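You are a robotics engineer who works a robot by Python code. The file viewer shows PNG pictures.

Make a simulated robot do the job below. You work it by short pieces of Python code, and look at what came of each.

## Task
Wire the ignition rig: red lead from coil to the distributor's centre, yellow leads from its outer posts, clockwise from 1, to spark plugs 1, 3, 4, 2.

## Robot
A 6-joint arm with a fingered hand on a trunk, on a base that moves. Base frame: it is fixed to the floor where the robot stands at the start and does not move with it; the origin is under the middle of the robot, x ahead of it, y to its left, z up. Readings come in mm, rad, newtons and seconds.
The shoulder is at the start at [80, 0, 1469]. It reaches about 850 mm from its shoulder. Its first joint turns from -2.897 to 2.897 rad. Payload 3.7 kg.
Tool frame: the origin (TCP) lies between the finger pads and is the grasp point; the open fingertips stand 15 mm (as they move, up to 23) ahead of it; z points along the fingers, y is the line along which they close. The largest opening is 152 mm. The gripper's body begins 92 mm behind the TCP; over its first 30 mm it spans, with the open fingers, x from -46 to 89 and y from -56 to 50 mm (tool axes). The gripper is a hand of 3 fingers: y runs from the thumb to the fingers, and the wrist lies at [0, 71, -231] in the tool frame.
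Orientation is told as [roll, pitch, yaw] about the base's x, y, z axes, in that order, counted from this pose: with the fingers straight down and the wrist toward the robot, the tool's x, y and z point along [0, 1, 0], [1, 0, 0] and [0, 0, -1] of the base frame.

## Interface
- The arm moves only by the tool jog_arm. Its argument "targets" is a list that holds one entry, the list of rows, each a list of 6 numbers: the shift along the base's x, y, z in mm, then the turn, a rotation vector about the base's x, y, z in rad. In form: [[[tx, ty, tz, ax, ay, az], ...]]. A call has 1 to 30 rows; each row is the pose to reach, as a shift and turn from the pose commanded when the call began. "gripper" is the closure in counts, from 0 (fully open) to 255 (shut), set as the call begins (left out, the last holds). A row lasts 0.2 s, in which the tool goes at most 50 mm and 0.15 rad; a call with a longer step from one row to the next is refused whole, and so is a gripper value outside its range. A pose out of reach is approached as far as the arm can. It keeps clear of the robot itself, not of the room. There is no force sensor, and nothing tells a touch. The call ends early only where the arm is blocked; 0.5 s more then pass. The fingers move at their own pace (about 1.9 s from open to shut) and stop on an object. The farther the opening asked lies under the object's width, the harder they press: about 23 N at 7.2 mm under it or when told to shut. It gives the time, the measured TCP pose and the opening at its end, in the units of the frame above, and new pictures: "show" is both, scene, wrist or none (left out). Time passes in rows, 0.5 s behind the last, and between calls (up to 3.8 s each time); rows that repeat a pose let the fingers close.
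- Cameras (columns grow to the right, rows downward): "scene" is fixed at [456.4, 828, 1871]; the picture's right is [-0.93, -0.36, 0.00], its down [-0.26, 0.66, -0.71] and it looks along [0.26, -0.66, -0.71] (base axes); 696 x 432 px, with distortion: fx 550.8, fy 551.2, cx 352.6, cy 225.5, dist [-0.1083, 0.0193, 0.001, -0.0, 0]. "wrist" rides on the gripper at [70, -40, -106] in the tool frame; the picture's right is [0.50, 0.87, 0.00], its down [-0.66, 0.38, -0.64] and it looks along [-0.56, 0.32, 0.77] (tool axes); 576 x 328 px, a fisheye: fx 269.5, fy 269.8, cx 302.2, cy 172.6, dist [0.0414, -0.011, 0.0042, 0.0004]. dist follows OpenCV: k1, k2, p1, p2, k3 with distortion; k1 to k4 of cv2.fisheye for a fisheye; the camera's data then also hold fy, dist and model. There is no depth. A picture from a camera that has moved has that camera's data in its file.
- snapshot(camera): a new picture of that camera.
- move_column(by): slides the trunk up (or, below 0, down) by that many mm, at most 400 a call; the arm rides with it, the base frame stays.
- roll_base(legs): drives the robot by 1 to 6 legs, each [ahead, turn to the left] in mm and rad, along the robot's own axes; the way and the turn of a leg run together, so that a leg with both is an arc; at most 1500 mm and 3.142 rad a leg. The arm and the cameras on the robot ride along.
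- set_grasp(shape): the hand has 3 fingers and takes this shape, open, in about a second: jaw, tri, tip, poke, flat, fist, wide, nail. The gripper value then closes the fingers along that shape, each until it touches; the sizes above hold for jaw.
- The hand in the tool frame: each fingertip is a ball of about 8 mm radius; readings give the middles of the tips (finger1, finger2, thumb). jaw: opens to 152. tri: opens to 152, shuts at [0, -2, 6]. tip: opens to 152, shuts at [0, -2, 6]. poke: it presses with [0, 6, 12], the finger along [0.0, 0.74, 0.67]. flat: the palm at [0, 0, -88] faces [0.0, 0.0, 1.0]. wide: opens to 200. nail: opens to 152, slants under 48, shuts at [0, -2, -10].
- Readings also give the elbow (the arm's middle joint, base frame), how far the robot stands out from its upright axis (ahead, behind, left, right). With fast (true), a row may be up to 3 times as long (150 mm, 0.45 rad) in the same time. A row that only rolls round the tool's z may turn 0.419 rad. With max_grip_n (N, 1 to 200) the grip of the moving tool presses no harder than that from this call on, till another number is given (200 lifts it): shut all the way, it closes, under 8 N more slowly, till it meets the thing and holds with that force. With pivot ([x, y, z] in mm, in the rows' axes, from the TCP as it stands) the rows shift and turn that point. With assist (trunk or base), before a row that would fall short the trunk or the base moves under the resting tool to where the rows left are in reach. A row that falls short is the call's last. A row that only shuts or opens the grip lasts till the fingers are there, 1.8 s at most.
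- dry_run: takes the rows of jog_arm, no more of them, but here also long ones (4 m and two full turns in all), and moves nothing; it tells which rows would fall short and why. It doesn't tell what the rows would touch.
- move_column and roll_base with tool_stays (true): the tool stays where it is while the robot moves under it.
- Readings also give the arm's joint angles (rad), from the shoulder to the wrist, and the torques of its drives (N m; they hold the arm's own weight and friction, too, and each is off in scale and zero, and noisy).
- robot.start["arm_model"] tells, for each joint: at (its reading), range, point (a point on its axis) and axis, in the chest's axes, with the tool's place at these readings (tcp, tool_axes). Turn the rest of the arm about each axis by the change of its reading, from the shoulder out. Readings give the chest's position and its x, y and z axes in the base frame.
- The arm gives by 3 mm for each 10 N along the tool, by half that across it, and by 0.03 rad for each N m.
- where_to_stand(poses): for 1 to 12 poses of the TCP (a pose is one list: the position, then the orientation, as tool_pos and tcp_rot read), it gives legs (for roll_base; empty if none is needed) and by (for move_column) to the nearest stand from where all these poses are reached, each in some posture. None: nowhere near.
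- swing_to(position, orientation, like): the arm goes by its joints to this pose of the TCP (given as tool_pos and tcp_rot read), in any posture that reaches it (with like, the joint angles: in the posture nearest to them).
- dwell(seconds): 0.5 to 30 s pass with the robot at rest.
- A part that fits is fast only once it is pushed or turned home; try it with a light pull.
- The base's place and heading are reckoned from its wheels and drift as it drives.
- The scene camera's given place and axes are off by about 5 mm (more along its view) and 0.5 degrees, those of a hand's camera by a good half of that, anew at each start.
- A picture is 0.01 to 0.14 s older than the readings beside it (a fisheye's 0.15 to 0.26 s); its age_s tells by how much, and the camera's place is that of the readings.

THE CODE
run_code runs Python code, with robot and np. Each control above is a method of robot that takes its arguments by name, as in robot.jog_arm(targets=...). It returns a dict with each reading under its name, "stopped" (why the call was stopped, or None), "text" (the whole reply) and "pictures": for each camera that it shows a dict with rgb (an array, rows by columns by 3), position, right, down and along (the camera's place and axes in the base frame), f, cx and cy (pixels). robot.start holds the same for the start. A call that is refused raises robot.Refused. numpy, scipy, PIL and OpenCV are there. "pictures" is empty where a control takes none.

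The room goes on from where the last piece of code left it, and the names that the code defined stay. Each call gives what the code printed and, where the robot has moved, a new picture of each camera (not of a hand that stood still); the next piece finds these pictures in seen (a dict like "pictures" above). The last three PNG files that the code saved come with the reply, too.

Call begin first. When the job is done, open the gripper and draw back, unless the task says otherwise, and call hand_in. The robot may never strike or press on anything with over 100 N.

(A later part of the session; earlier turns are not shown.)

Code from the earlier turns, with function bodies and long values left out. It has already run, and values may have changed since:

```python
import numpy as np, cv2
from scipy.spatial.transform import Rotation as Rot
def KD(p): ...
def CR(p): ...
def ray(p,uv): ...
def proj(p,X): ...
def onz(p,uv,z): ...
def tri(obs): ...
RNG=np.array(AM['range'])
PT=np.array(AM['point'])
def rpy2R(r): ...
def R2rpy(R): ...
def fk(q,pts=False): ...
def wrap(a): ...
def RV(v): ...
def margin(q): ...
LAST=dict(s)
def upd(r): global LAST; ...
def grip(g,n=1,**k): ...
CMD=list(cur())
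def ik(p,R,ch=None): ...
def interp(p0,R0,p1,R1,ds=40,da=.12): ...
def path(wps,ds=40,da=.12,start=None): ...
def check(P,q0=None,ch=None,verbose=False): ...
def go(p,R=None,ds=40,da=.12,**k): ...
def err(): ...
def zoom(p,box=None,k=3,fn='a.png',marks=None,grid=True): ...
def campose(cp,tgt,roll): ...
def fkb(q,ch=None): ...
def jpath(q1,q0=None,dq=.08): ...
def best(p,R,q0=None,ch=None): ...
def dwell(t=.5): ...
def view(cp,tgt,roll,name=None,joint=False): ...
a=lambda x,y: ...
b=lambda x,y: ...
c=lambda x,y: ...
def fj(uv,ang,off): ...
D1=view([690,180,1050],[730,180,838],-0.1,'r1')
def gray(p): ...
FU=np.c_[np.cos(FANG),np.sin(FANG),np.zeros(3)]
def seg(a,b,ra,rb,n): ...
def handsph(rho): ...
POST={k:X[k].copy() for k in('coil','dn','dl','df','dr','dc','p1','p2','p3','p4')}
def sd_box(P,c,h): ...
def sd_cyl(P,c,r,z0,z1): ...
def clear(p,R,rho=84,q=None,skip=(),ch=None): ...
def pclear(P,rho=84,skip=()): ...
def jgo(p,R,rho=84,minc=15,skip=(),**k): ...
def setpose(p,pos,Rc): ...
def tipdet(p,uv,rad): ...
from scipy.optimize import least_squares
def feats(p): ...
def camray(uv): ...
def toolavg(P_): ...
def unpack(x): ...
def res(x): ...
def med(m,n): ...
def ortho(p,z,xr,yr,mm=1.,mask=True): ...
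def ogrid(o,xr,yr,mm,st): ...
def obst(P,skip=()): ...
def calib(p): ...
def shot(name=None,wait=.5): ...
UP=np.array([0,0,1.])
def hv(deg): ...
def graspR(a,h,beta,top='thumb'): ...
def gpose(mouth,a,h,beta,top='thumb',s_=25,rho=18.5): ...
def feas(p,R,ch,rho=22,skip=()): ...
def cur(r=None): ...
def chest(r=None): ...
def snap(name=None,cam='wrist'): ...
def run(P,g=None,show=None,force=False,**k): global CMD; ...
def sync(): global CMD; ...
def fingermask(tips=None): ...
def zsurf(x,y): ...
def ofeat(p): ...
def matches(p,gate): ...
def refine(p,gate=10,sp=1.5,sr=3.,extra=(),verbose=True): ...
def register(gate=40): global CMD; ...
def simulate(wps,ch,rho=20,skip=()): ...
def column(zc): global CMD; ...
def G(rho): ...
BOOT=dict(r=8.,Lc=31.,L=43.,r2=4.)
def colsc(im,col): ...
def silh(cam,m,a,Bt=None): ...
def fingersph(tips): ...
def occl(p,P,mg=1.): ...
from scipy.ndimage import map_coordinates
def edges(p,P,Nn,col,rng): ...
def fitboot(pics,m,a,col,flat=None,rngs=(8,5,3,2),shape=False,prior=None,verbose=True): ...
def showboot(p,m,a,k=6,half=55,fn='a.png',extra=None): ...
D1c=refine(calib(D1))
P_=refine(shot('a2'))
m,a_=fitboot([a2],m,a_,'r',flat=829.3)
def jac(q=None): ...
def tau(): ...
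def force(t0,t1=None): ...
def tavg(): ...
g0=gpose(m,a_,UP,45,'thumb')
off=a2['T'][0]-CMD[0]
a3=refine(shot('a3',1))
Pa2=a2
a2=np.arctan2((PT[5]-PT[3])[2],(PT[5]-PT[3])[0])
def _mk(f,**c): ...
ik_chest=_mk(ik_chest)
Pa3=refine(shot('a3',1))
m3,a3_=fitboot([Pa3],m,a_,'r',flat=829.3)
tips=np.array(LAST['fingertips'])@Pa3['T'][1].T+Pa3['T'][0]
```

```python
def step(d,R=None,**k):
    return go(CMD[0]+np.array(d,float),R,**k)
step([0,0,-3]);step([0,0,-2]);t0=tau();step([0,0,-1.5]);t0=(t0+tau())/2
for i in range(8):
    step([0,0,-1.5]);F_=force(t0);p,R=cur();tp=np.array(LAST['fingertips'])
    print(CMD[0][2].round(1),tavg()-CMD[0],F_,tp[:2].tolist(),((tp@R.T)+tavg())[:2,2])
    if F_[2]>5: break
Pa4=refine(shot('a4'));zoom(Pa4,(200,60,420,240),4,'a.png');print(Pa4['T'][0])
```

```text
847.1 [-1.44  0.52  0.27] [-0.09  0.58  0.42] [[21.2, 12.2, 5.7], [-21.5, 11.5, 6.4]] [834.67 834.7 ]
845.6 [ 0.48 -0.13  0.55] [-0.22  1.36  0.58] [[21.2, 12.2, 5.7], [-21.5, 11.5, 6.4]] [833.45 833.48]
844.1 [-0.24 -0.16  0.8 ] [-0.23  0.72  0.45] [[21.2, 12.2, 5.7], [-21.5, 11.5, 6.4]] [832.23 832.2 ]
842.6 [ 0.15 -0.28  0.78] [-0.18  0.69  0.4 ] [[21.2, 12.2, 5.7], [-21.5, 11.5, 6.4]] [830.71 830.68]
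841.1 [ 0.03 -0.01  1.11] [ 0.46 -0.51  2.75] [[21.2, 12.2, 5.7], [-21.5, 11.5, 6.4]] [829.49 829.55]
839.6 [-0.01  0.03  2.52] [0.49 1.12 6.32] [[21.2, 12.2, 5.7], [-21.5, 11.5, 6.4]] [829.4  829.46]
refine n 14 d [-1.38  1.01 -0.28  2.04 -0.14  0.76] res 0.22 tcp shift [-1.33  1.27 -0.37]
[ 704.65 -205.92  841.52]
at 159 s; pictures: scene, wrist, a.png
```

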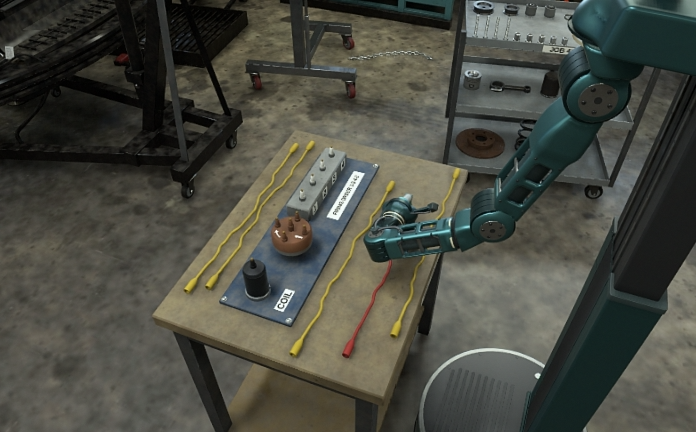

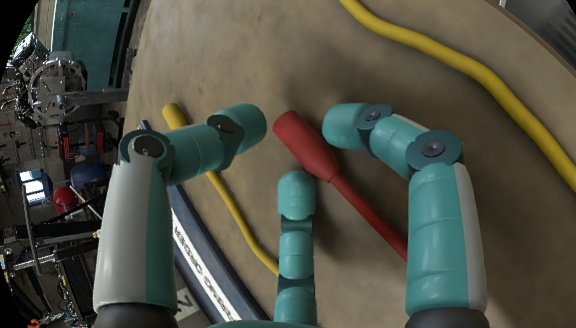

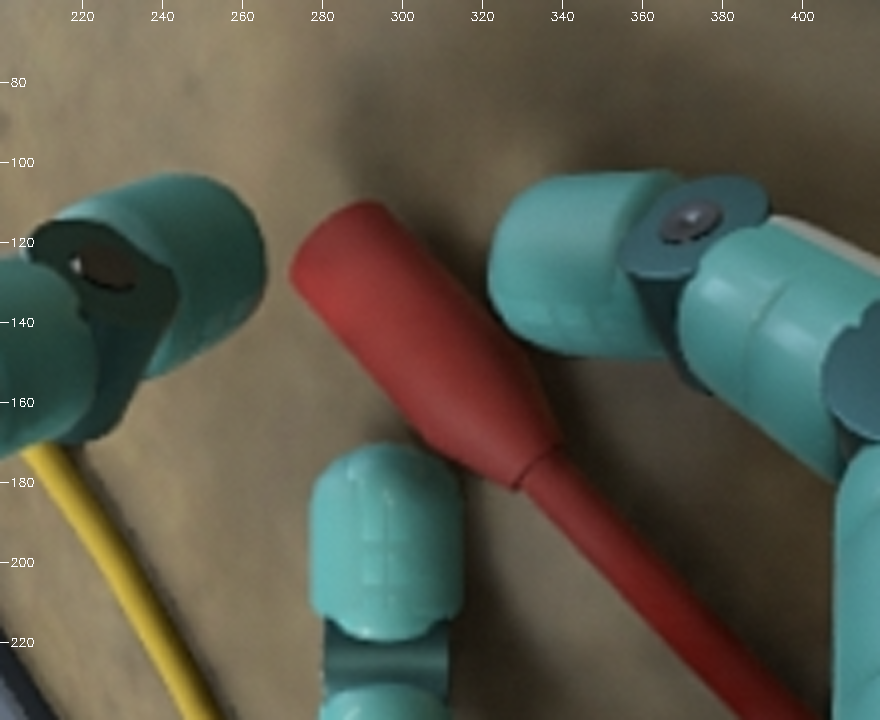

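```python
step([0,0,4]);step([0,-2.5,0]);step([0,0,-4.3]);print(force(t0))
r=grip(255,max_grip_n=12);print(r['finger_gap'],r['fingertips']);r=dwell(1);print(r['finger_gap'],r['fingertips'],force(t0))
Pa5=shot('a5');zoom(Pa5,(200,60,420,240),4,'a.png')
```

```text
[-0.03 -0.25  7.66]
13.3 [[14.0, 8.5, 6.3], [-13.9, 7.5, 6.1], [0.7, -9.9, 4.9]]
12.0 [[14.0, 8.5, 6.3], [-13.9, 7.5, 6.1], [-0.2, -8.5, 5.7]] [ 0.2  -0.39  3.68]
at 164 s; pictures: scene, wrist, a.png
```

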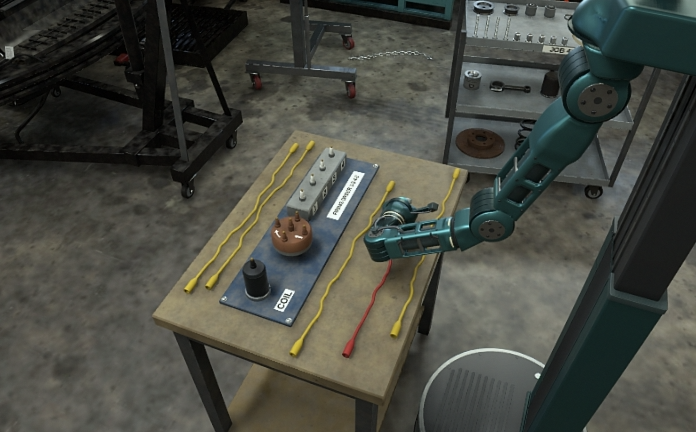

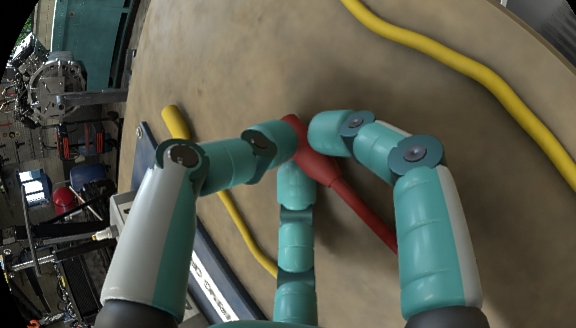

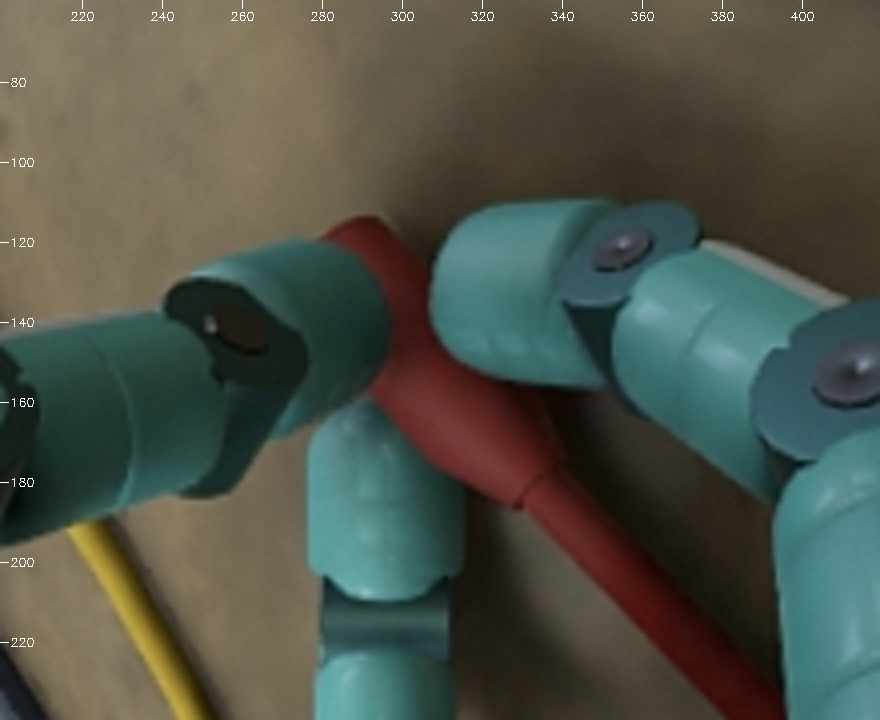

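```python
def totool(p,m,a): t=p['T'];return t[1].T@(m-t[0]),t[1].T@a
def fromtool(p,m,a): t=p['T'];return t[1]@m+t[0],t[1]@a
m5,a5=fitboot([Pa5],m3+[1,-1,0],a3_,'r',flat=829.3,rngs=(4,3,2));HB=totool(Pa5,m5,a5);print(HB)
step([0,0,25],ds=6);r=dwell(1);print(r['finger_gap'],r['fingertips'],force(t0))
Pa6=shot('a6');zoom(Pa6,(200,60,420,240),4,'a.png')
```

```text
boot [ 706.05 -230.21  829.3 ] [ 0. -1.  0.] az -89.7 n [25] res 0.2 
(array([-0.6 , -8.11, 21.94]), array([-0.  , -0.71,  0.71]))
11.3 [[13.7, 7.9, 5.0], [-13.3, 8.1, 4.8], [0.5, -5.9, 3.5]] [-0.11  1.24  0.32]
at 168 s; pictures: scene, wrist, a.png
```

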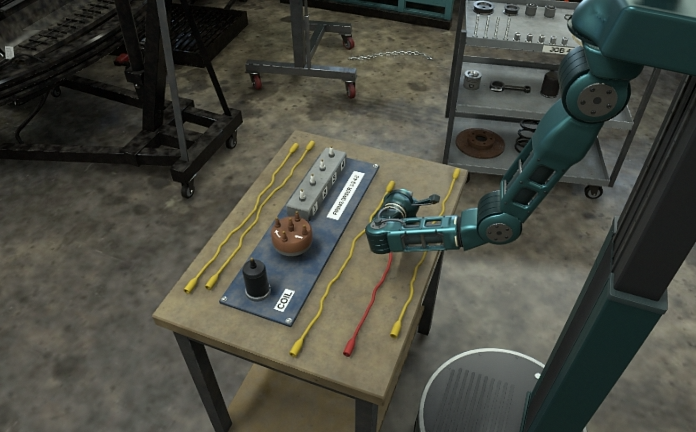

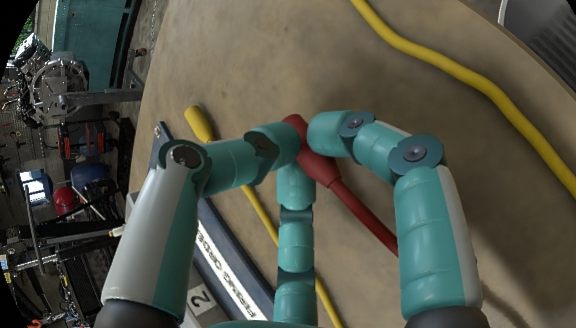

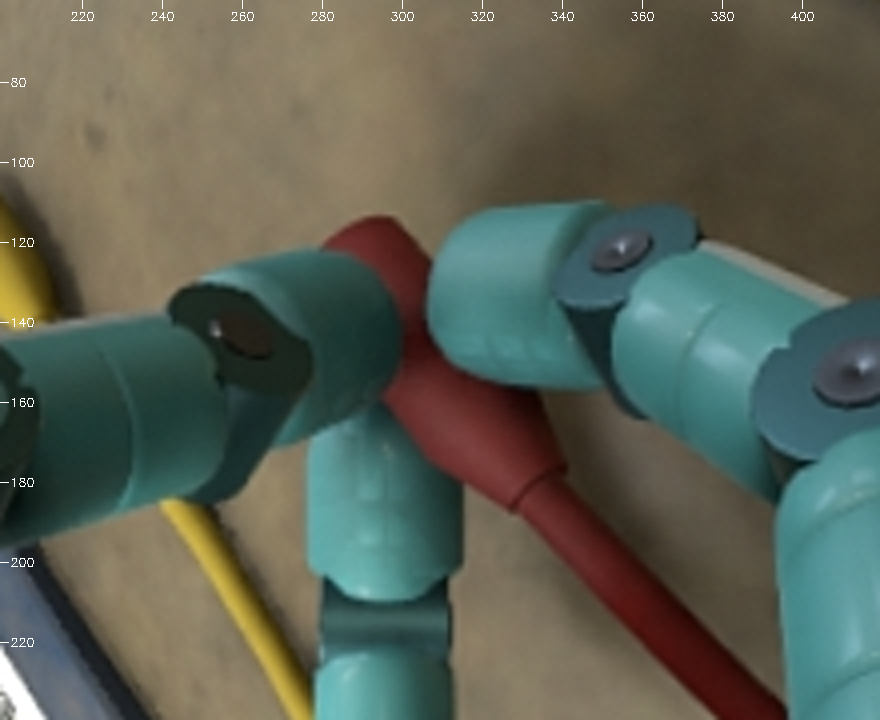

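```python
def edges(p,P,Nn,col,rng):
    sc=colsc(p['rgb'],col);uv=proj(p,P);n=proj(p,P+Nn*.5)-uv;n/=np.linalg.norm(n,axis=1)[:,None]
    ts=np.arange(-rng-2,rng+2.01,.25);S=uv[:,None]+ts[None,:,None]*n[:,None];pr=map_coordinates(sc,[S[...,1],S[...,0]],order=1,mode='nearest')
    gr=pr[:,:-8]-pr[:,8:];tt=ts[4:-4];j=(gr*np.exp(-.5*(tt/(rng*1.2))**2)).argmax(1);g=gr[np.arange(len(j)),j]
    w=np.clip(gr-.6*g[:,None],0,None)*(np.abs(tt[None]-tt[j][:,None])<2);off=(w*tt).sum(1)/(w.sum(1)+1e-9)
    e=uv+off[:,None]*n;f=p['rgb'].astype(np.float32)+4;teal=(f[...,1]+f[...,2]-2*f[...,0])/f.sum(2);o=e+2.5*n
    te=map_coordinates(teal,[o[:,1],o[:,0]],order=1,mode='nearest')>.08
    return e,n,(g>.045)&~(te&occl(p,P,4.))&~occl(p,P,-3.)
def showboot(p,m,a,k=6,half=55,fn='a.png',extra=None,col=None):
    P,Nn=silh(p['position'],m,a);uv=proj(p,P);c=proj(p,m-a*18)
    if col: uv=uv[edges(p,P,Nn,col,2)[2]]
    mk=uv if extra is None else np.r_[uv,proj(p,np.array(extra).reshape(-1,3))]
    return zoom(p,(c[0]-half,c[1]-half,c[0]+half,c[1]+half),k,fn,marks=mk,grid=False)
def inhand(p,HB,col,rngs=(4,3,2,2),sx=.7):
    tp=p['tips'];mid=(tp[0]+tp[1])/2;T=p['T']
    def prior(m,a):
        m,a=T[1].T@(m-T[0]),T[1].T@a;d=mid-m;d-=a*(d@a);return [d[0]/sx]
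    m,a=fitboot([p],*fromtool(p,*HB),col,rngs=rngs,prior=prior,verbose=False);h=totool(p,m,a);d=mid-h[0];s_=-d@h[1]
    print('inhand m',h[0],'a',h[1].round(3),'beta',np.degrees(np.arccos(h[1][2])).round(1),'pinch s',s_.round(1),'off',d+s_*h[1],'world',m,a.round(3))
    return h
HB=inhand(Pa6,HB,'r');showboot(Pa6,*fromtool(Pa6,*HB),col='r')
def bootpose(HB,m,hd,tilt=None):
    mt,at=HB;ht=np.array([0,-1.,0]);ht-=at*(ht@at);ht/=np.linalg.norm(ht)
    a=-UP;h=hv(hd);R=np.array([a,h,np.cross(a,h)]).T@np.array([at,ht,np.cross(at,ht)])
    if tilt is not None: R=RV(tilt)@R
    return np.array(m,float)-R@mt,R
p1=(CMD[0]+[0,0,70],CMD[1]);q1=best(*p1)
for tg,hd in(([790,-120,975],235),([820,-100,975],235),(POST['dc']+[0,0,30],225)):
    p2=bootpose(HB,tg,hd);q2=best(*p2,q1);print(q1,q2)
    if q2 is None: continue
    P=jpath(q2,q1);print(np.array([p+R@HB[0] for p,R in P])[::2],min(clear(p,R,15) for p,R in P))
```

```text
inhand m [-0.95 -5.6  24.12] a [-0.04 -0.61  0.79] beta 37.9 pinch s 23.6 off [ 0.29 -0.83 -0.63] world [ 706.33 -232.27  850.67] [ 0.04 -0.99 -0.12]
[-0.18  0.12  0.    1.47 -1.49 -1.76 -1.58] None
[-0.18  0.12  0.    1.47 -1.49 -1.76 -1.58] None
[-0.18  0.12  0.    1.47 -1.49 -1.76 -1.58] [ 0.05  0.71  0.    1.15 -0.01 -1.92 -0.86]
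[[ 718.41 -222.39  909.43]
 [ 741.47 -202.59  890.1 ]
 [ 765.8  -179.72  876.85]
 [ 791.19 -154.7   870.13]
 [ 817.31 -128.46  870.19]
 [ 843.74 -101.87  877.12]
 [ 870.    -75.73  890.83]
 [ 895.55  -50.75  911.09]
 [ 919.85  -27.54  937.55]
 [ 942.34   -6.6   969.74]] (np.float64(12.5), 'dn')
at 168 s; pictures: a.png
```

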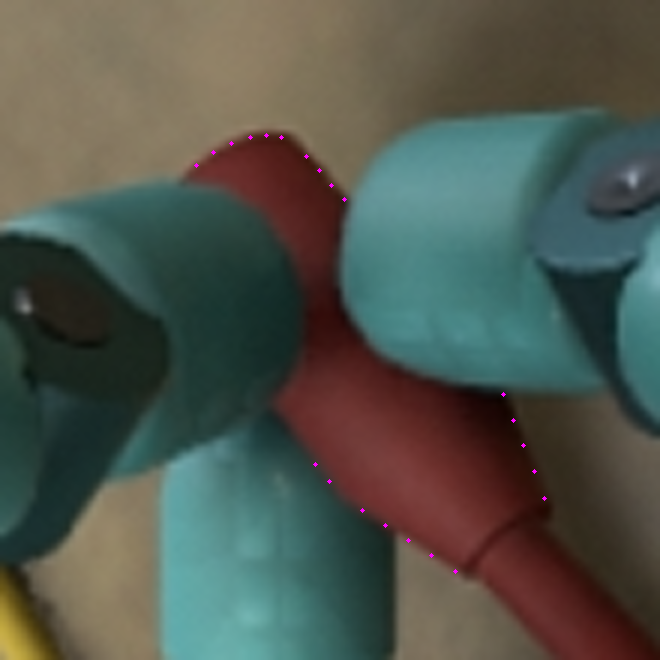

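```python
def transit(p1,R1,mt=np.zeros(3),zmid=None,via=None,q1=None,n=None):
    q0=best(*CMD);q1=best(p1,R1) if q1 is None else q1
    m0=CMD[0]+CMD[1]@mt;m1=p1+R1@mt;pts=[m0]+[np.array(v,float) for v in (via or [])]+[m1]
    cum=np.r_[0,np.cumsum([np.linalg.norm(pts[i+1]-pts[i]) for i in range(len(pts)-1)])];pts=np.array(pts)
    n=n or int(max(np.abs(q1-q0).max()/.06,cum[-1]/20,4));idx=[0,1,3,4,5,6];P=[];dq=np.zeros(6)
    for i in range(1,n):
        t=i/n;ql=q0+(q1-q0)*t;md=np.array([np.interp(t*cum[-1],cum,pts[:,k]) for k in range(3)])
        if zmid is not None: md[2]+=zmid*np.sin(np.pi*t)**.7
        Rl=fkb(ql)[1]
        def f(x):
            q=ql.copy();q[idx]+=x;p,R=fkb(q);mg=np.minimum(q-RNG[:,0],RNG[:,1]-q)[idx]
            return np.r_[(p+R@mt-md)*.2,x*.7,Rot.from_matrix(R@Rl.T).as_rotvec()*3,np.clip(.07-mg,0,None)*100,max(0,.5-q[3])*30]
        dq=least_squares(f,dq).x;q=ql.copy();q[idx]+=dq;P.append(fkb(q))
    P.append((np.array(p1,float),R1));return path(P,40,.12)
column(1470)
p2=bootpose(HB,POST['dc']+[0,0,35],225);P=transit(*p2,HB[0],zmid=30)
print(len(P),pclear(P,15),np.array([np.r_[p+R@HB[0],R@HB[1]] for p,R in P])[::3])
```

```text
23 (np.float64(0.07), np.float64(0.09), (np.float64(36.4), 'dc')) [[ 715.61 -222.15  921.69    0.01   -0.98   -0.18]
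 [ 746.54 -192.76  941.47   -0.06   -0.94   -0.35]
 [ 777.47 -163.38  956.78   -0.1    -0.85   -0.52]
 [ 808.44 -134.02  968.49   -0.06   -0.74   -0.67]
 [ 839.41 -104.65  976.67   -0.01   -0.6    -0.8 ]
 [ 870.35  -75.25  981.38    0.     -0.42   -0.91]
 [ 901.16  -45.82  982.71   -0.07   -0.24   -0.97]
 [ 932.07  -16.43  979.42   -0.02   -0.06   -1.  ]]
at 175 s; pictures: scene, wrist
```

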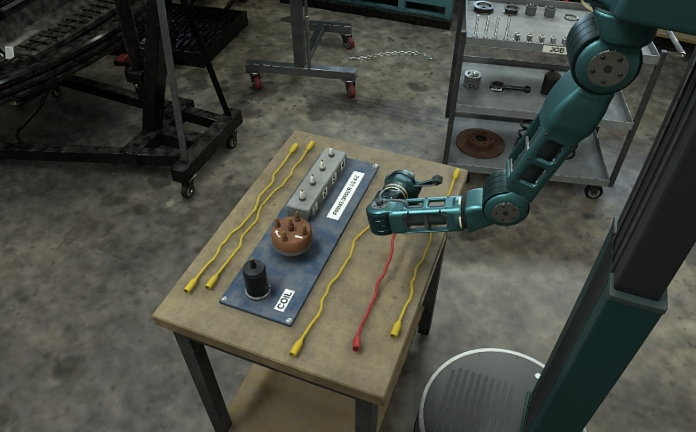

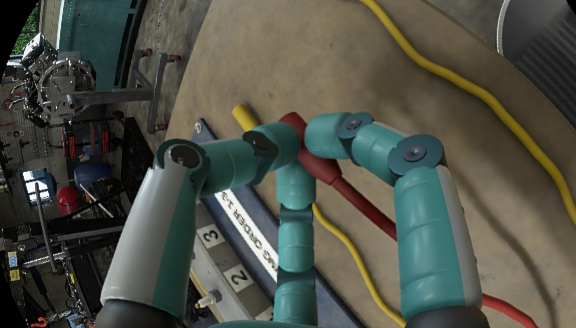

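```python
P=transit(*p2,HB[0],via=[[790,-200,965],[890,-130,985]])
print(len(P),pclear(P,15));k=int(len(P)*.62);print(P[k][0]+P[k][1]@HB[0],P[k][1]@HB[1])
run(P[:k]);Prest=P[k:];Pb=shot();HB=inhand(Pb,HB,'r');print(LAST['fingertips'])
def sc(box=(140,110,490,400),k=3,fn='s.png',marks=None): return zoom(snap(cam='scene'),box,k,fn,marks=marks,grid=False)
sc()
```

```text
23 (np.float64(0.1), np.float64(0.07), (np.float64(36.4), 'dc'))
[ 893.15 -122.6   984.37] [-0.1  -0.48 -0.87]
inhand m [-2.97 -8.05 25.71] a [-0.1  -0.74  0.67] beta 48.3 pinch s 26.3 off [ 0.34 -4.13 -4.54] world [ 886.21 -136.83  981.34] [-0.13 -0.68 -0.72]
[[11.7, 7.5, 3.3], [-11.6, 7.0, 4.1], [-0.4, -6.8, 3.9]]
at 182 s; pictures: scene, wrist, s.png
```

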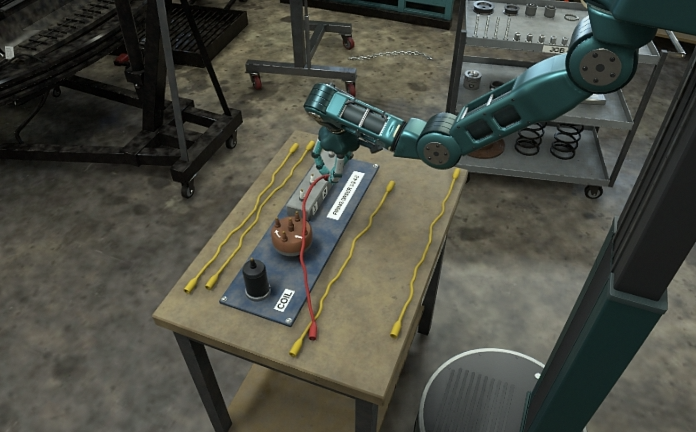

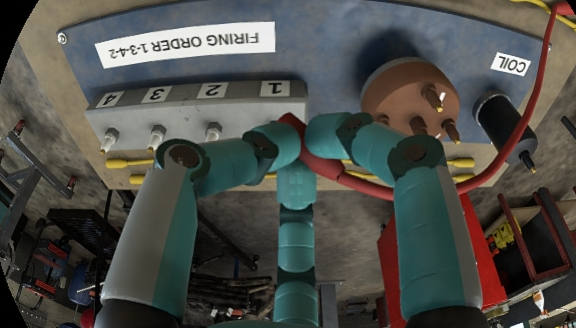

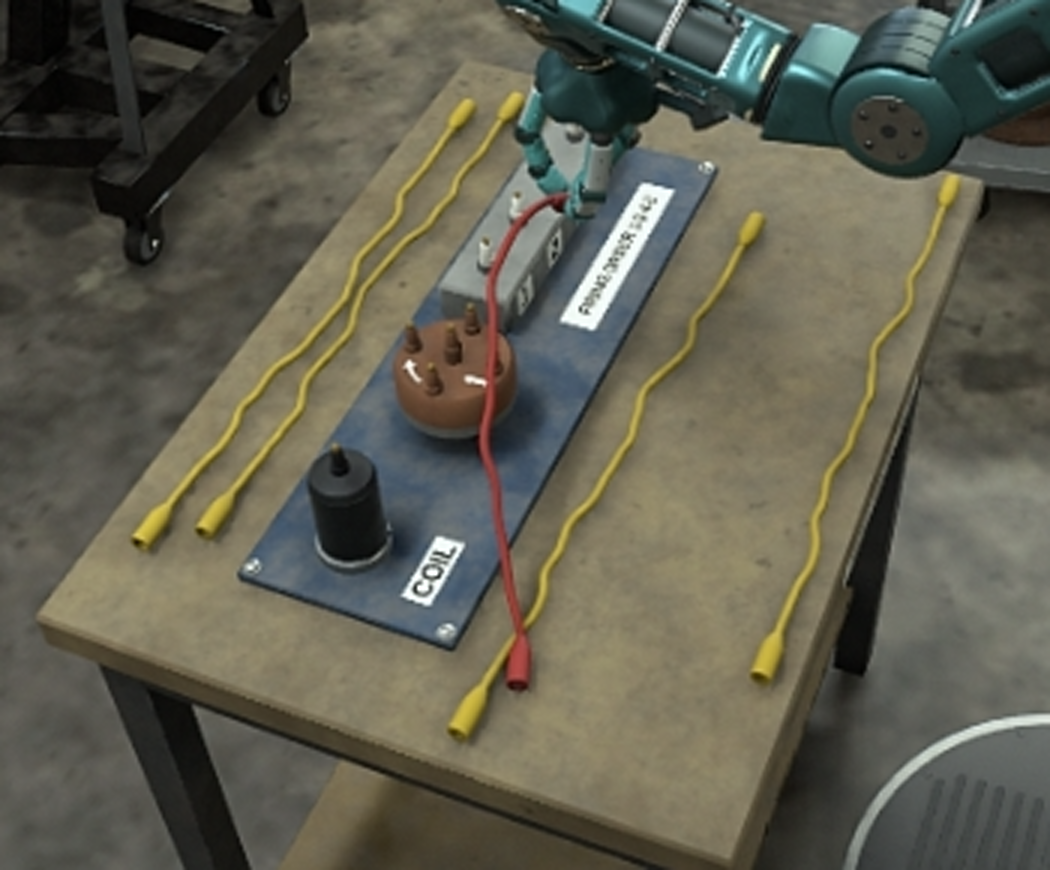

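```python
zoom(Pb,(240,90,400,220),7,'a.png');showboot(Pb,*fromtool(Pb,*HB),fn='b.png')
r=dwell(3);print(r['fingertips']);Pb2=shot();zoom(Pb2,(240,90,400,220),7,'c.png')
```

```text
[[11.7, 7.5, 3.3], [-11.6, 7.0, 4.1], [-0.4, -6.8, 3.9]]
at 186 s; pictures: scene, wrist, a.png, b.png, c.png
```

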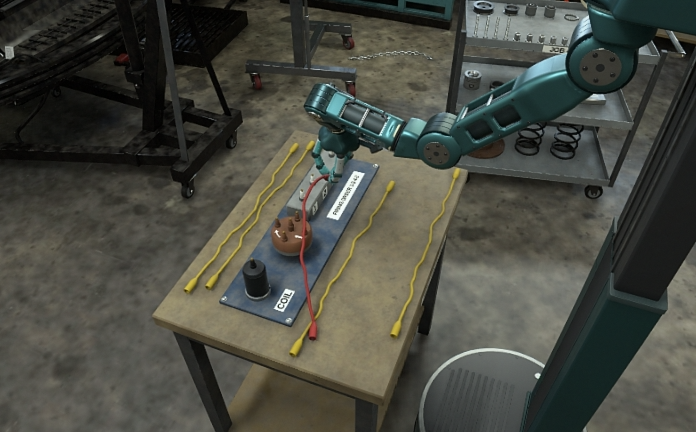

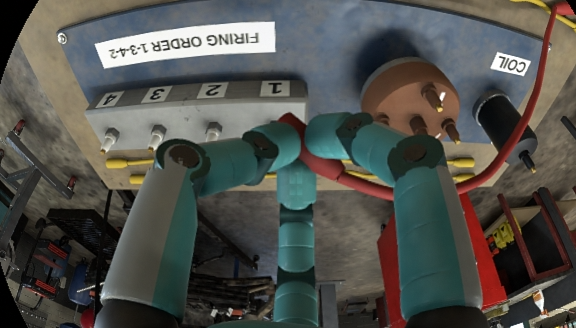

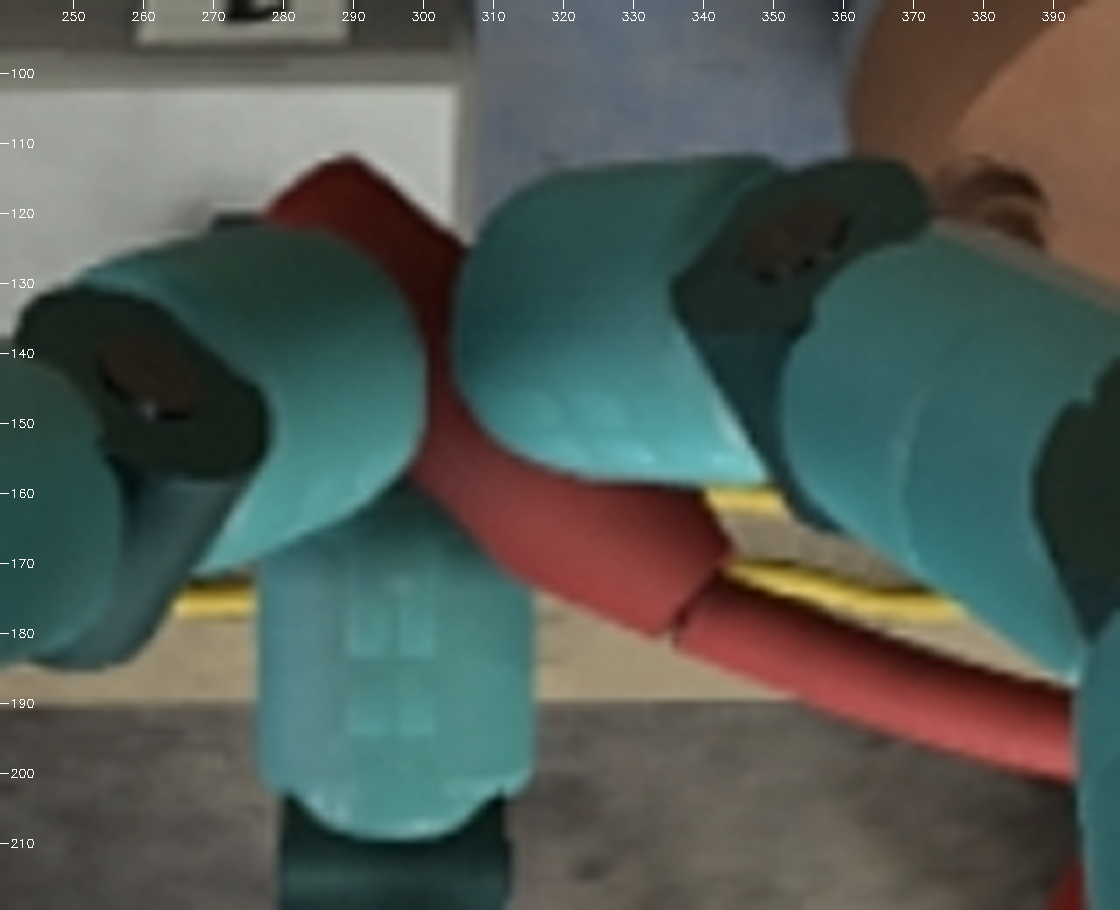

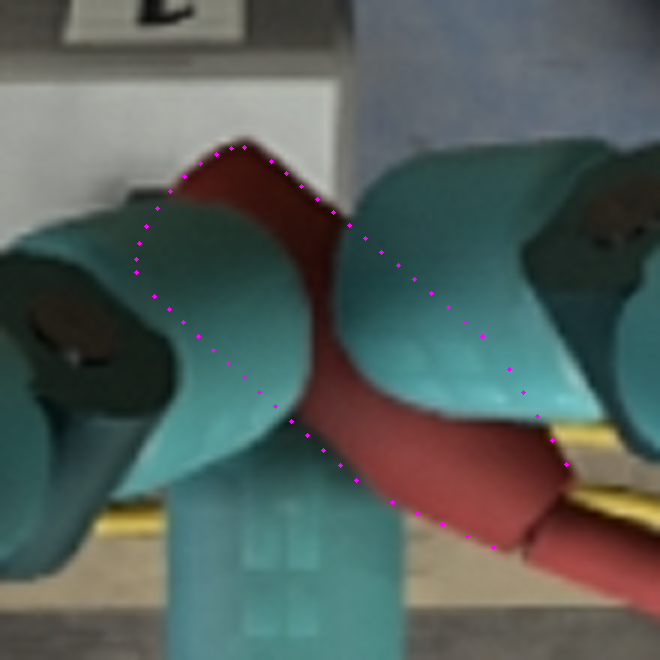

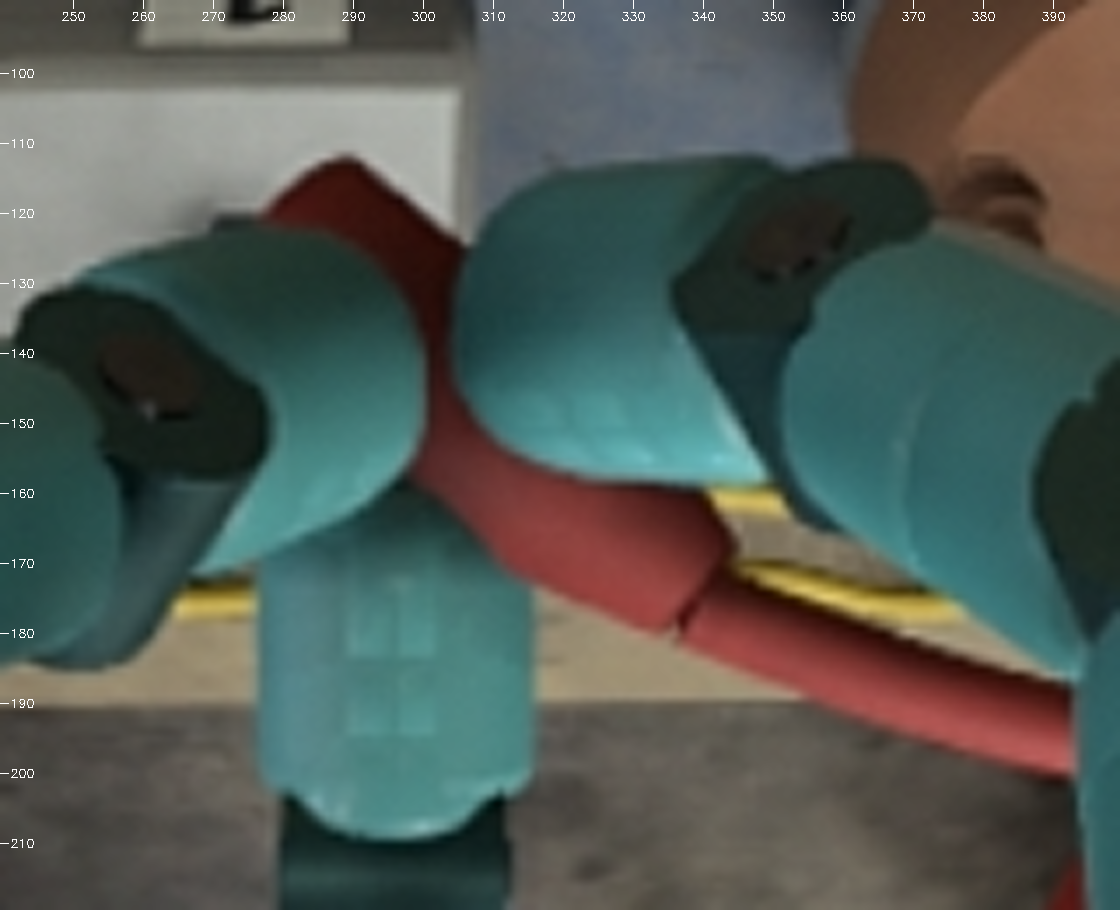

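```python
Pback=P[:k-1][::-1]
run(path(Pback[::2]+[Pback[-1]],45,.14));print(LAST['fingertips'],CMD[0])
Pc=shot();HB=inhand(Pc,HB,'r');zoom(Pc,(240,90,400,220),5,'a.png')
```

```text
[[12.3, 6.9, 5.7], [-11.5, 7.4, 5.3], [0.1, -1.3, 1.1]] [ 717.39 -206.86  933.77]
inhand m [-1.03 -9.15 25.36] a [-0.   -0.84  0.55] beta 57.0 pinch s 24.5 off [ 1.42 -4.24 -6.52] world [ 718.33 -229.78  922.04] [-0.04 -0.99  0.15]
at 190 s; pictures: scene, wrist, a.png
```

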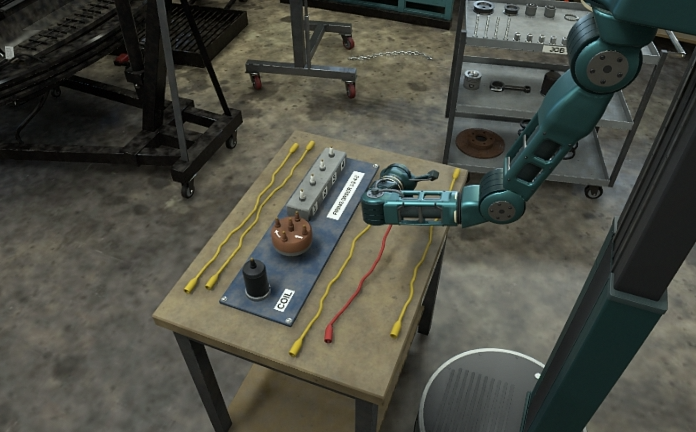

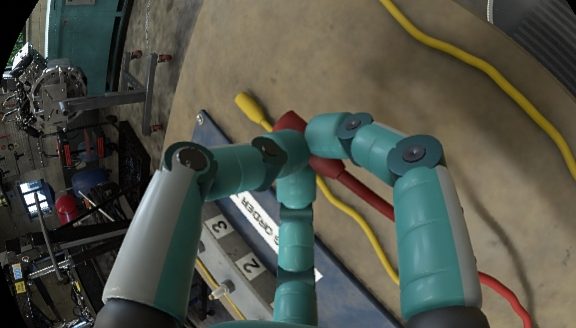

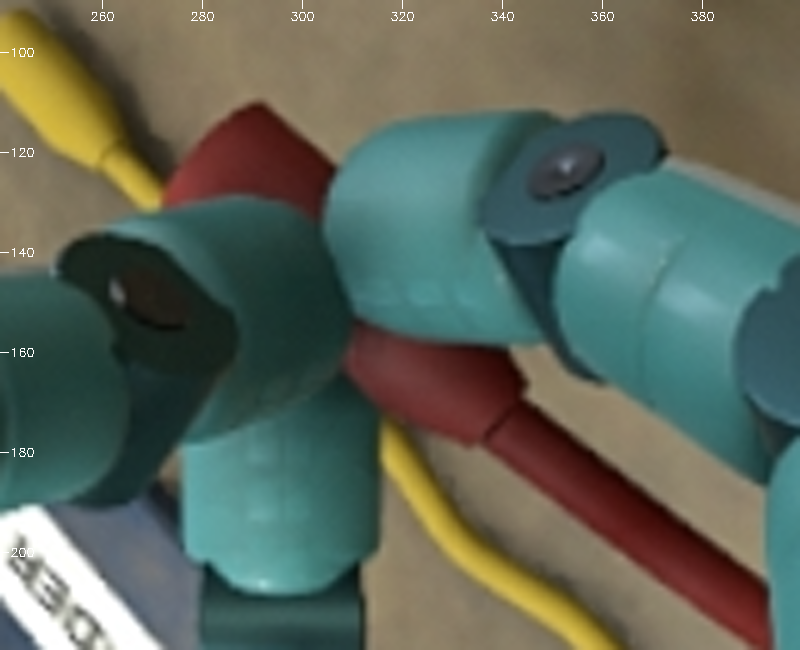

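```python
upd(robot.move_column(by=-60.));CMD[0]=CMD[0]+[0,0,-60]
step([0,0,-20],ds=20);t0=tau();step([0,0,-5]);print(force(t0),LAST['fingertips'])
grip(G(26),max_grip_n=200);dwell(.5);print(LAST['fingertips'])
step([0,0,18]);Pd=refine(shot());print(err(),Pd['T'][0]-CMD[0]);sc()
```

```text
[ 0.04 -0.28 -0.61] [[12.3, 6.9, 5.7], [-11.5, 7.4, 5.3], [0.1, -1.3, 1.1]]
[[22.5, 12.7, 6.3], [-23.0, 12.9, 6.0], [-0.5, -25.9, 6.0]]
refine n 25 d [-1.09  0.61 -0.48  0.77  1.28  0.83] res 0.5 tcp shift [-1.18  0.75 -0.61]
(array([-1.27,  0.97,  1.83]), array([ 2.33, -4.06,  1.19])) [-2.05  2.17  1.83]
at 195 s; pictures: scene, wrist, s.png
```

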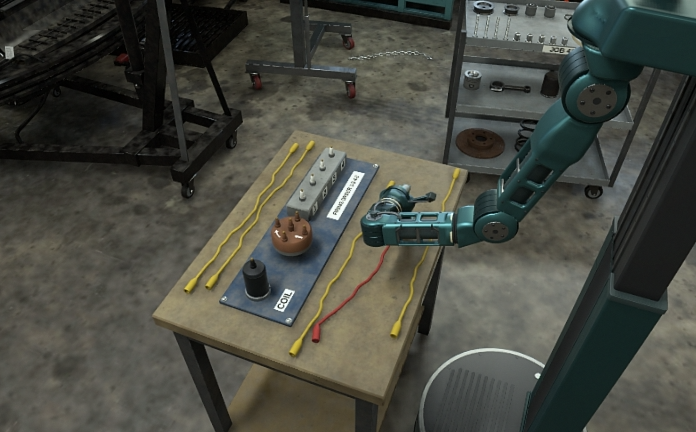

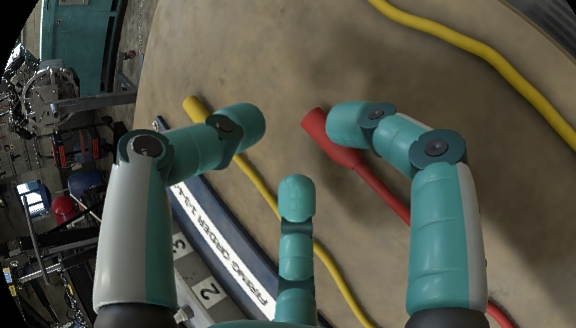

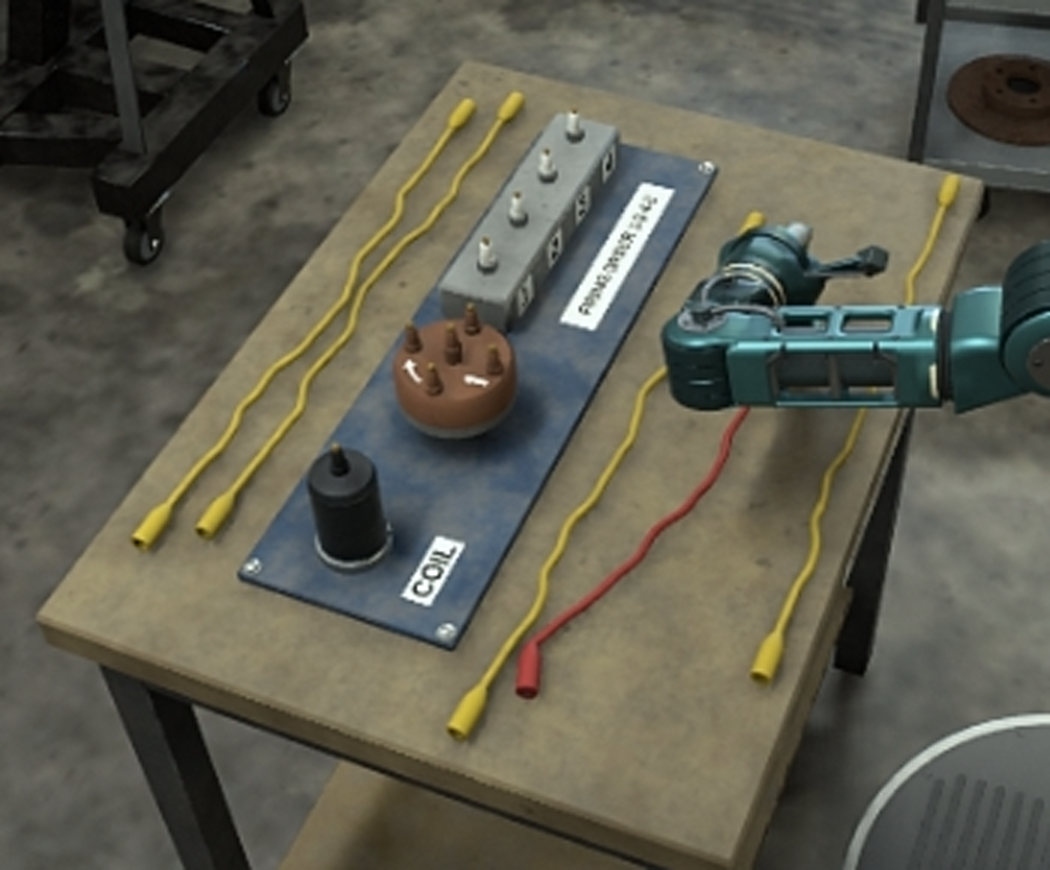

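```python
def locate(m,a,col,rngs=(10,6,3,2),fn='a.png',z=829.3):
    p=shot()
    try: p=refine(p)
    except Exception as e: print('norefine',e)
    m,a=fitboot([p],m,a,col,flat=z,rngs=rngs)
    if fn: showboot(p,m,a,k=4,fn=fn)
    return m,a,p
def pick(m,a,col,beta=45,top='thumb',s_=24,press=12,g=232,z=829.3):
    gp,gR=gpose(m,a,UP,beta,top,s_)
    go(gp+[0,0,14],gR,g=G(24));m,a,p=locate(m,a,col,(6,4,2,2),fn=None,z=z);off=p['T'][0]-CMD[0]
    gp,gR=gpose(m,a,UP,beta,top,s_);print('off',off)
    go(gp+[0,0,9]-off,gR);step([0,0,-2]);t0=tau()
    for i in range(12):
        step([0,0,-3 if i==0 else -1.5]);F_=force(t0)
        if F_[2]>press: break
    tp=np.array(LAST['fingertips']);print('press',F_,'tips',(tp@cur()[1].T+tavg())[:2],'cmd-want',CMD[0]+off-gp)
    grip(g);r=dwell(.5);print(r['finger_gap'],r['fingertips'],force(t0))
    p=shot(wait=0);return totool(p,*fitboot([p],m,a,col,flat=z,rngs=(4,3,2),verbose=False)),p
m,a_,p=locate([718,-229,829.3],hv(-90),'r')
HB,p=pick(m,a_,'r');HB=inhand(p,HB,'r')
step([0,0,30],ds=8);Pe=shot();print(LAST['fingertips']);HB=inhand(Pe,HB,'r');zoom(Pe,(240,90,400,220),5,'b.png')
```

```text
refine n 18 d [ 1.05  0.64 -2.13  0.98 -0.54 -4.75] res 0.44 tcp shift [ 0.89  0.41 -2.13]
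boot [ 715.77 -227.58  829.3 ] [-0.05 -1.   -0.  ] az -93.1 n [36] res 0.11 
refine n 27 d [-1.66  0.74  0.53 -0.59  0.4  -0.36] res 0.27 tcp shift [-1.72  0.66  0.53]
boot [ 715.01 -227.53  829.3 ] [-0.05 -1.   -0.  ] az -92.7 n [38] res 0.11 
off [-0.45  2.26  0.94]
press [ 0.08 -1.86 15.4 ] tips [[ 698.89 -202.12  830.11]
 [ 737.92 -204.53  830.24]] cmd-want [ 0.   0.  -6.5]
21.4 [[14.3, 8.2, 3.1], [-12.9, 7.3, 4.1], [0.3, -8.2, 0.8]] [ 0.19 -0.07  6.42]
inhand m [ 0.66 -9.78 20.07] a [-0.01 -0.68  0.73] beta 42.8 pinch s 24.0 off [-0.09  1.21  1.12] world [ 716.33 -228.23  830.35] [-0.04 -1.   -0.03]
[[13.7, 7.8, 3.6], [-13.3, 7.6, 3.8], [-0.2, -4.6, -2.2]]
inhand m [-0.27 -7.31 24.09] a [-0.01 -0.63  0.78] beta 39.1 pinch s 25.3 off [ 0.21 -0.93 -0.75] world [ 715.41 -230.6   853.8 ] [-0.04 -0.99 -0.1 ]
at 206 s; pictures: scene, wrist, a.png, b.png
```

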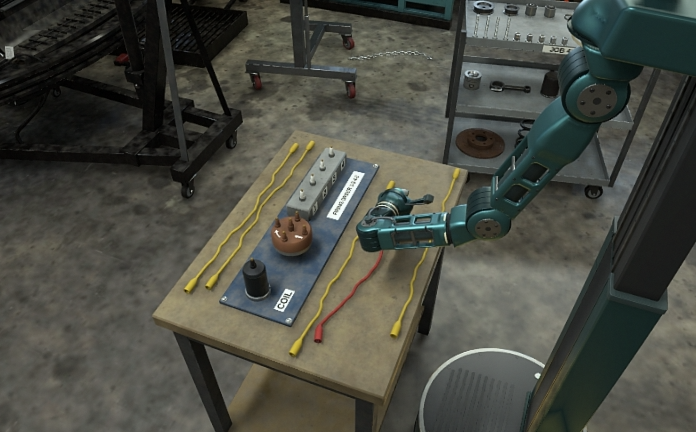

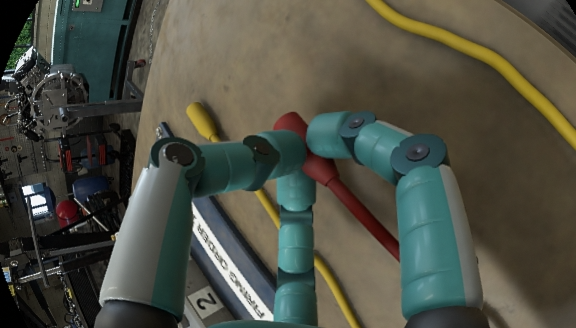

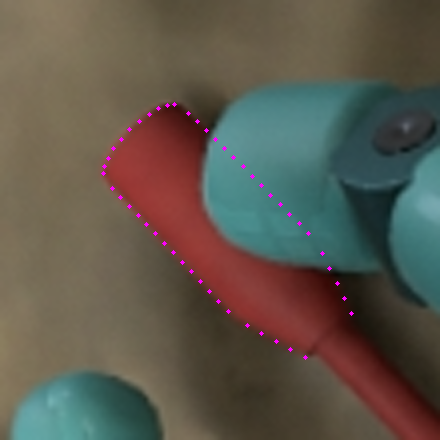

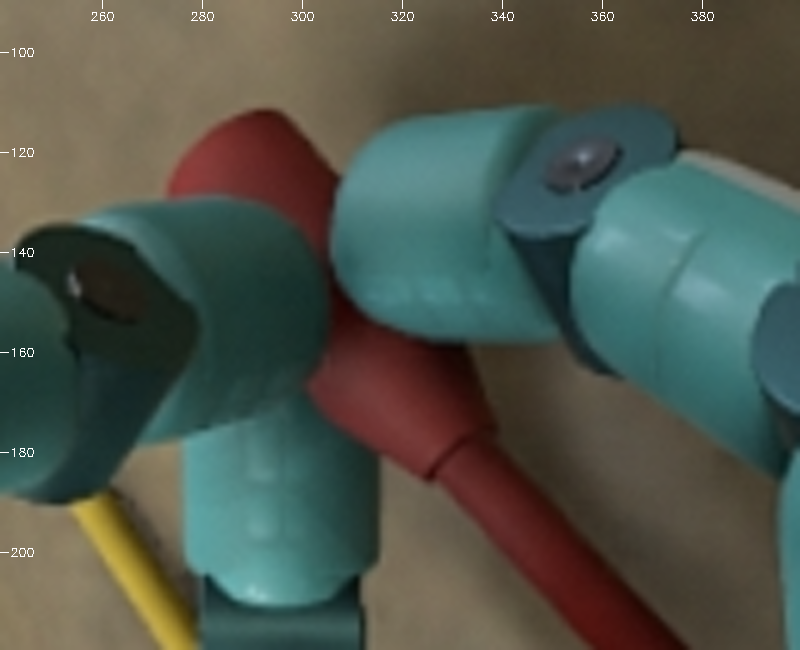

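```python
for i in range(3):
    dwell(5);Pe=shot(wait=0);print(LAST['finger_gap'],LAST['fingertips']);HB=inhand(Pe,HB,'r')
zoom(Pe,(240,90,400,220),5,'b.png')
```

```text
19.2 [[12.5, 7.5, 3.9], [-12.9, 6.8, 4.1], [-0.4, -4.3, -0.8]]
inhand m [-0.47 -7.49 24.72] a [-0.   -0.65  0.76] beta 40.7 pinch s 25.3 off [ 0.17 -1.83 -1.57] world [ 715.5  -231.14  853.27] [-0.04 -1.   -0.07]
19.6 [[12.5, 7.5, 3.9], [-12.7, 7.2, 4.2], [-0.4, -4.3, -0.8]]
inhand m [-0.55 -7.58 24.86] a [-0.01 -0.66  0.76] beta 41.0 pinch s 25.5 off [ 0.15 -1.8  -1.56] world [ 715.57 -231.27  853.27] [-0.03 -1.   -0.07]
19.6 [[12.5, 7.5, 3.9], [-12.7, 7.2, 4.2], [-0.4, -2.1, -1.0]]
inhand m [-0.62 -7.55 25.12] a [-0.02 -0.65  0.76] beta 40.7 pinch s 25.7 off [ 0.02 -1.84 -1.59] world [ 715.63 -231.47  853.08] [-0.03 -1.   -0.07]
at 222 s; pictures: scene, wrist, b.png
```

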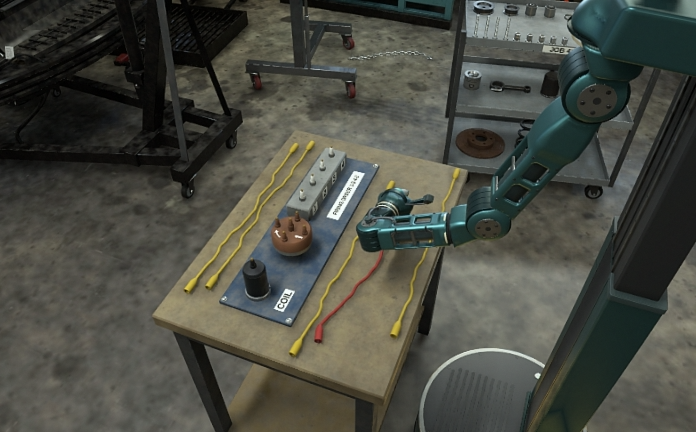

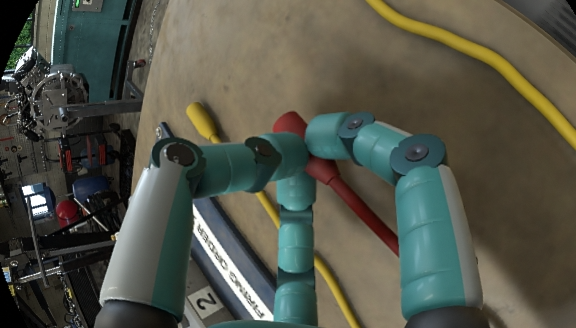

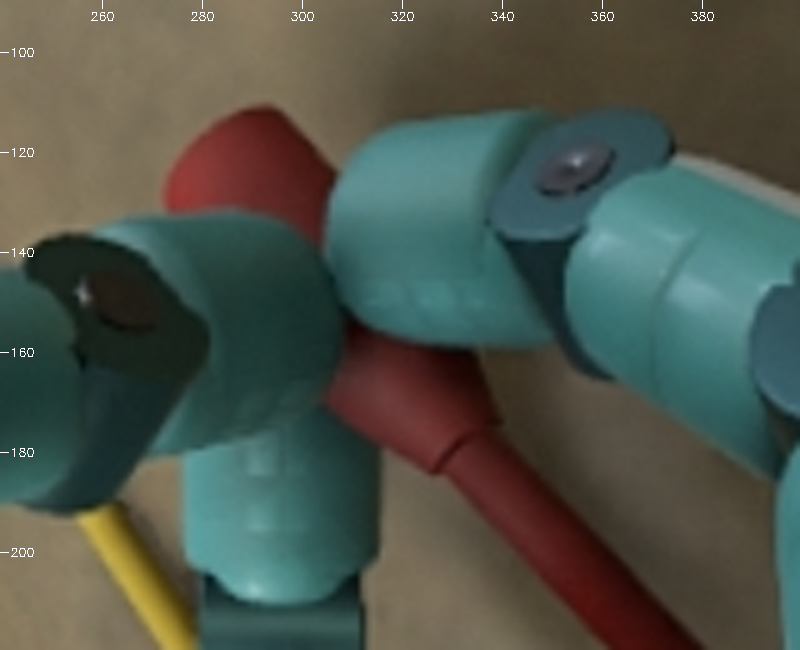

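```python
step([0,0,-22],ds=10);grip(G(25));step([0,0,12])
m,a_,p=locate([716,-230,829.3],hv(-93),'r',fn=None)
HB,p=pick(m,a_,'r',g=217,press=8)
for g in (223,229):
    grip(g);r=dwell(1);print(g,r['finger_gap'],r['fingertips'])
Pe=shot();HB=inhand(Pe,HB,'r');zoom(Pe,(240,90,400,220),5,'b.png')
```

```text
refine n 29 d [-0.52  0.48 -0.47 -0.1   0.06  1.61] res 0.26 tcp shift [-0.44  0.58 -0.47]
boot [ 713.88 -229.61  829.31] [-0.08 -1.   -0.  ] az -94.3 n [39] res 0.13 
refine n 24 d [-0.78  0.76 -0.26  0.95  0.79  0.36] res 0.35 tcp shift [-0.84  0.88 -0.36]
boot [ 714.25 -229.61  829.3 ] [-0.08 -1.   -0.  ] az -94.5 n [39] res 0.14 
off [-0.61  0.85  1.82]
press [ 0.67 -2.29  9.14] tips [[ 697.63 -201.89  829.28]
 [ 736.05 -204.4   828.36]] cmd-want [ 0.   0.  -3.5]
23.6 [[16.0, 8.7, 4.7], [-15.4, 9.1, 5.3], [0.3, -18.3, 5.1]] [ 0.62 -0.17  3.68]
223 18.5 [[15.0, 8.8, 6.2], [-15.2, 9.3, 5.4], [-0.5, -17.8, 6.0]]
229 18.2 [[14.0, 8.0, 5.2], [-14.1, 7.8, 5.7], [0.8, -11.0, 3.2]]
inhand m [  0.12 -11.67  22.69] a [ 0.   -0.71  0.7 ] beta 45.3 pinch s 26.2 off [0.04 0.8  0.81] world [ 715.08 -231.73  830.74] [-0.09 -1.    0.01]
at 237 s; pictures: scene, wrist, b.png
```

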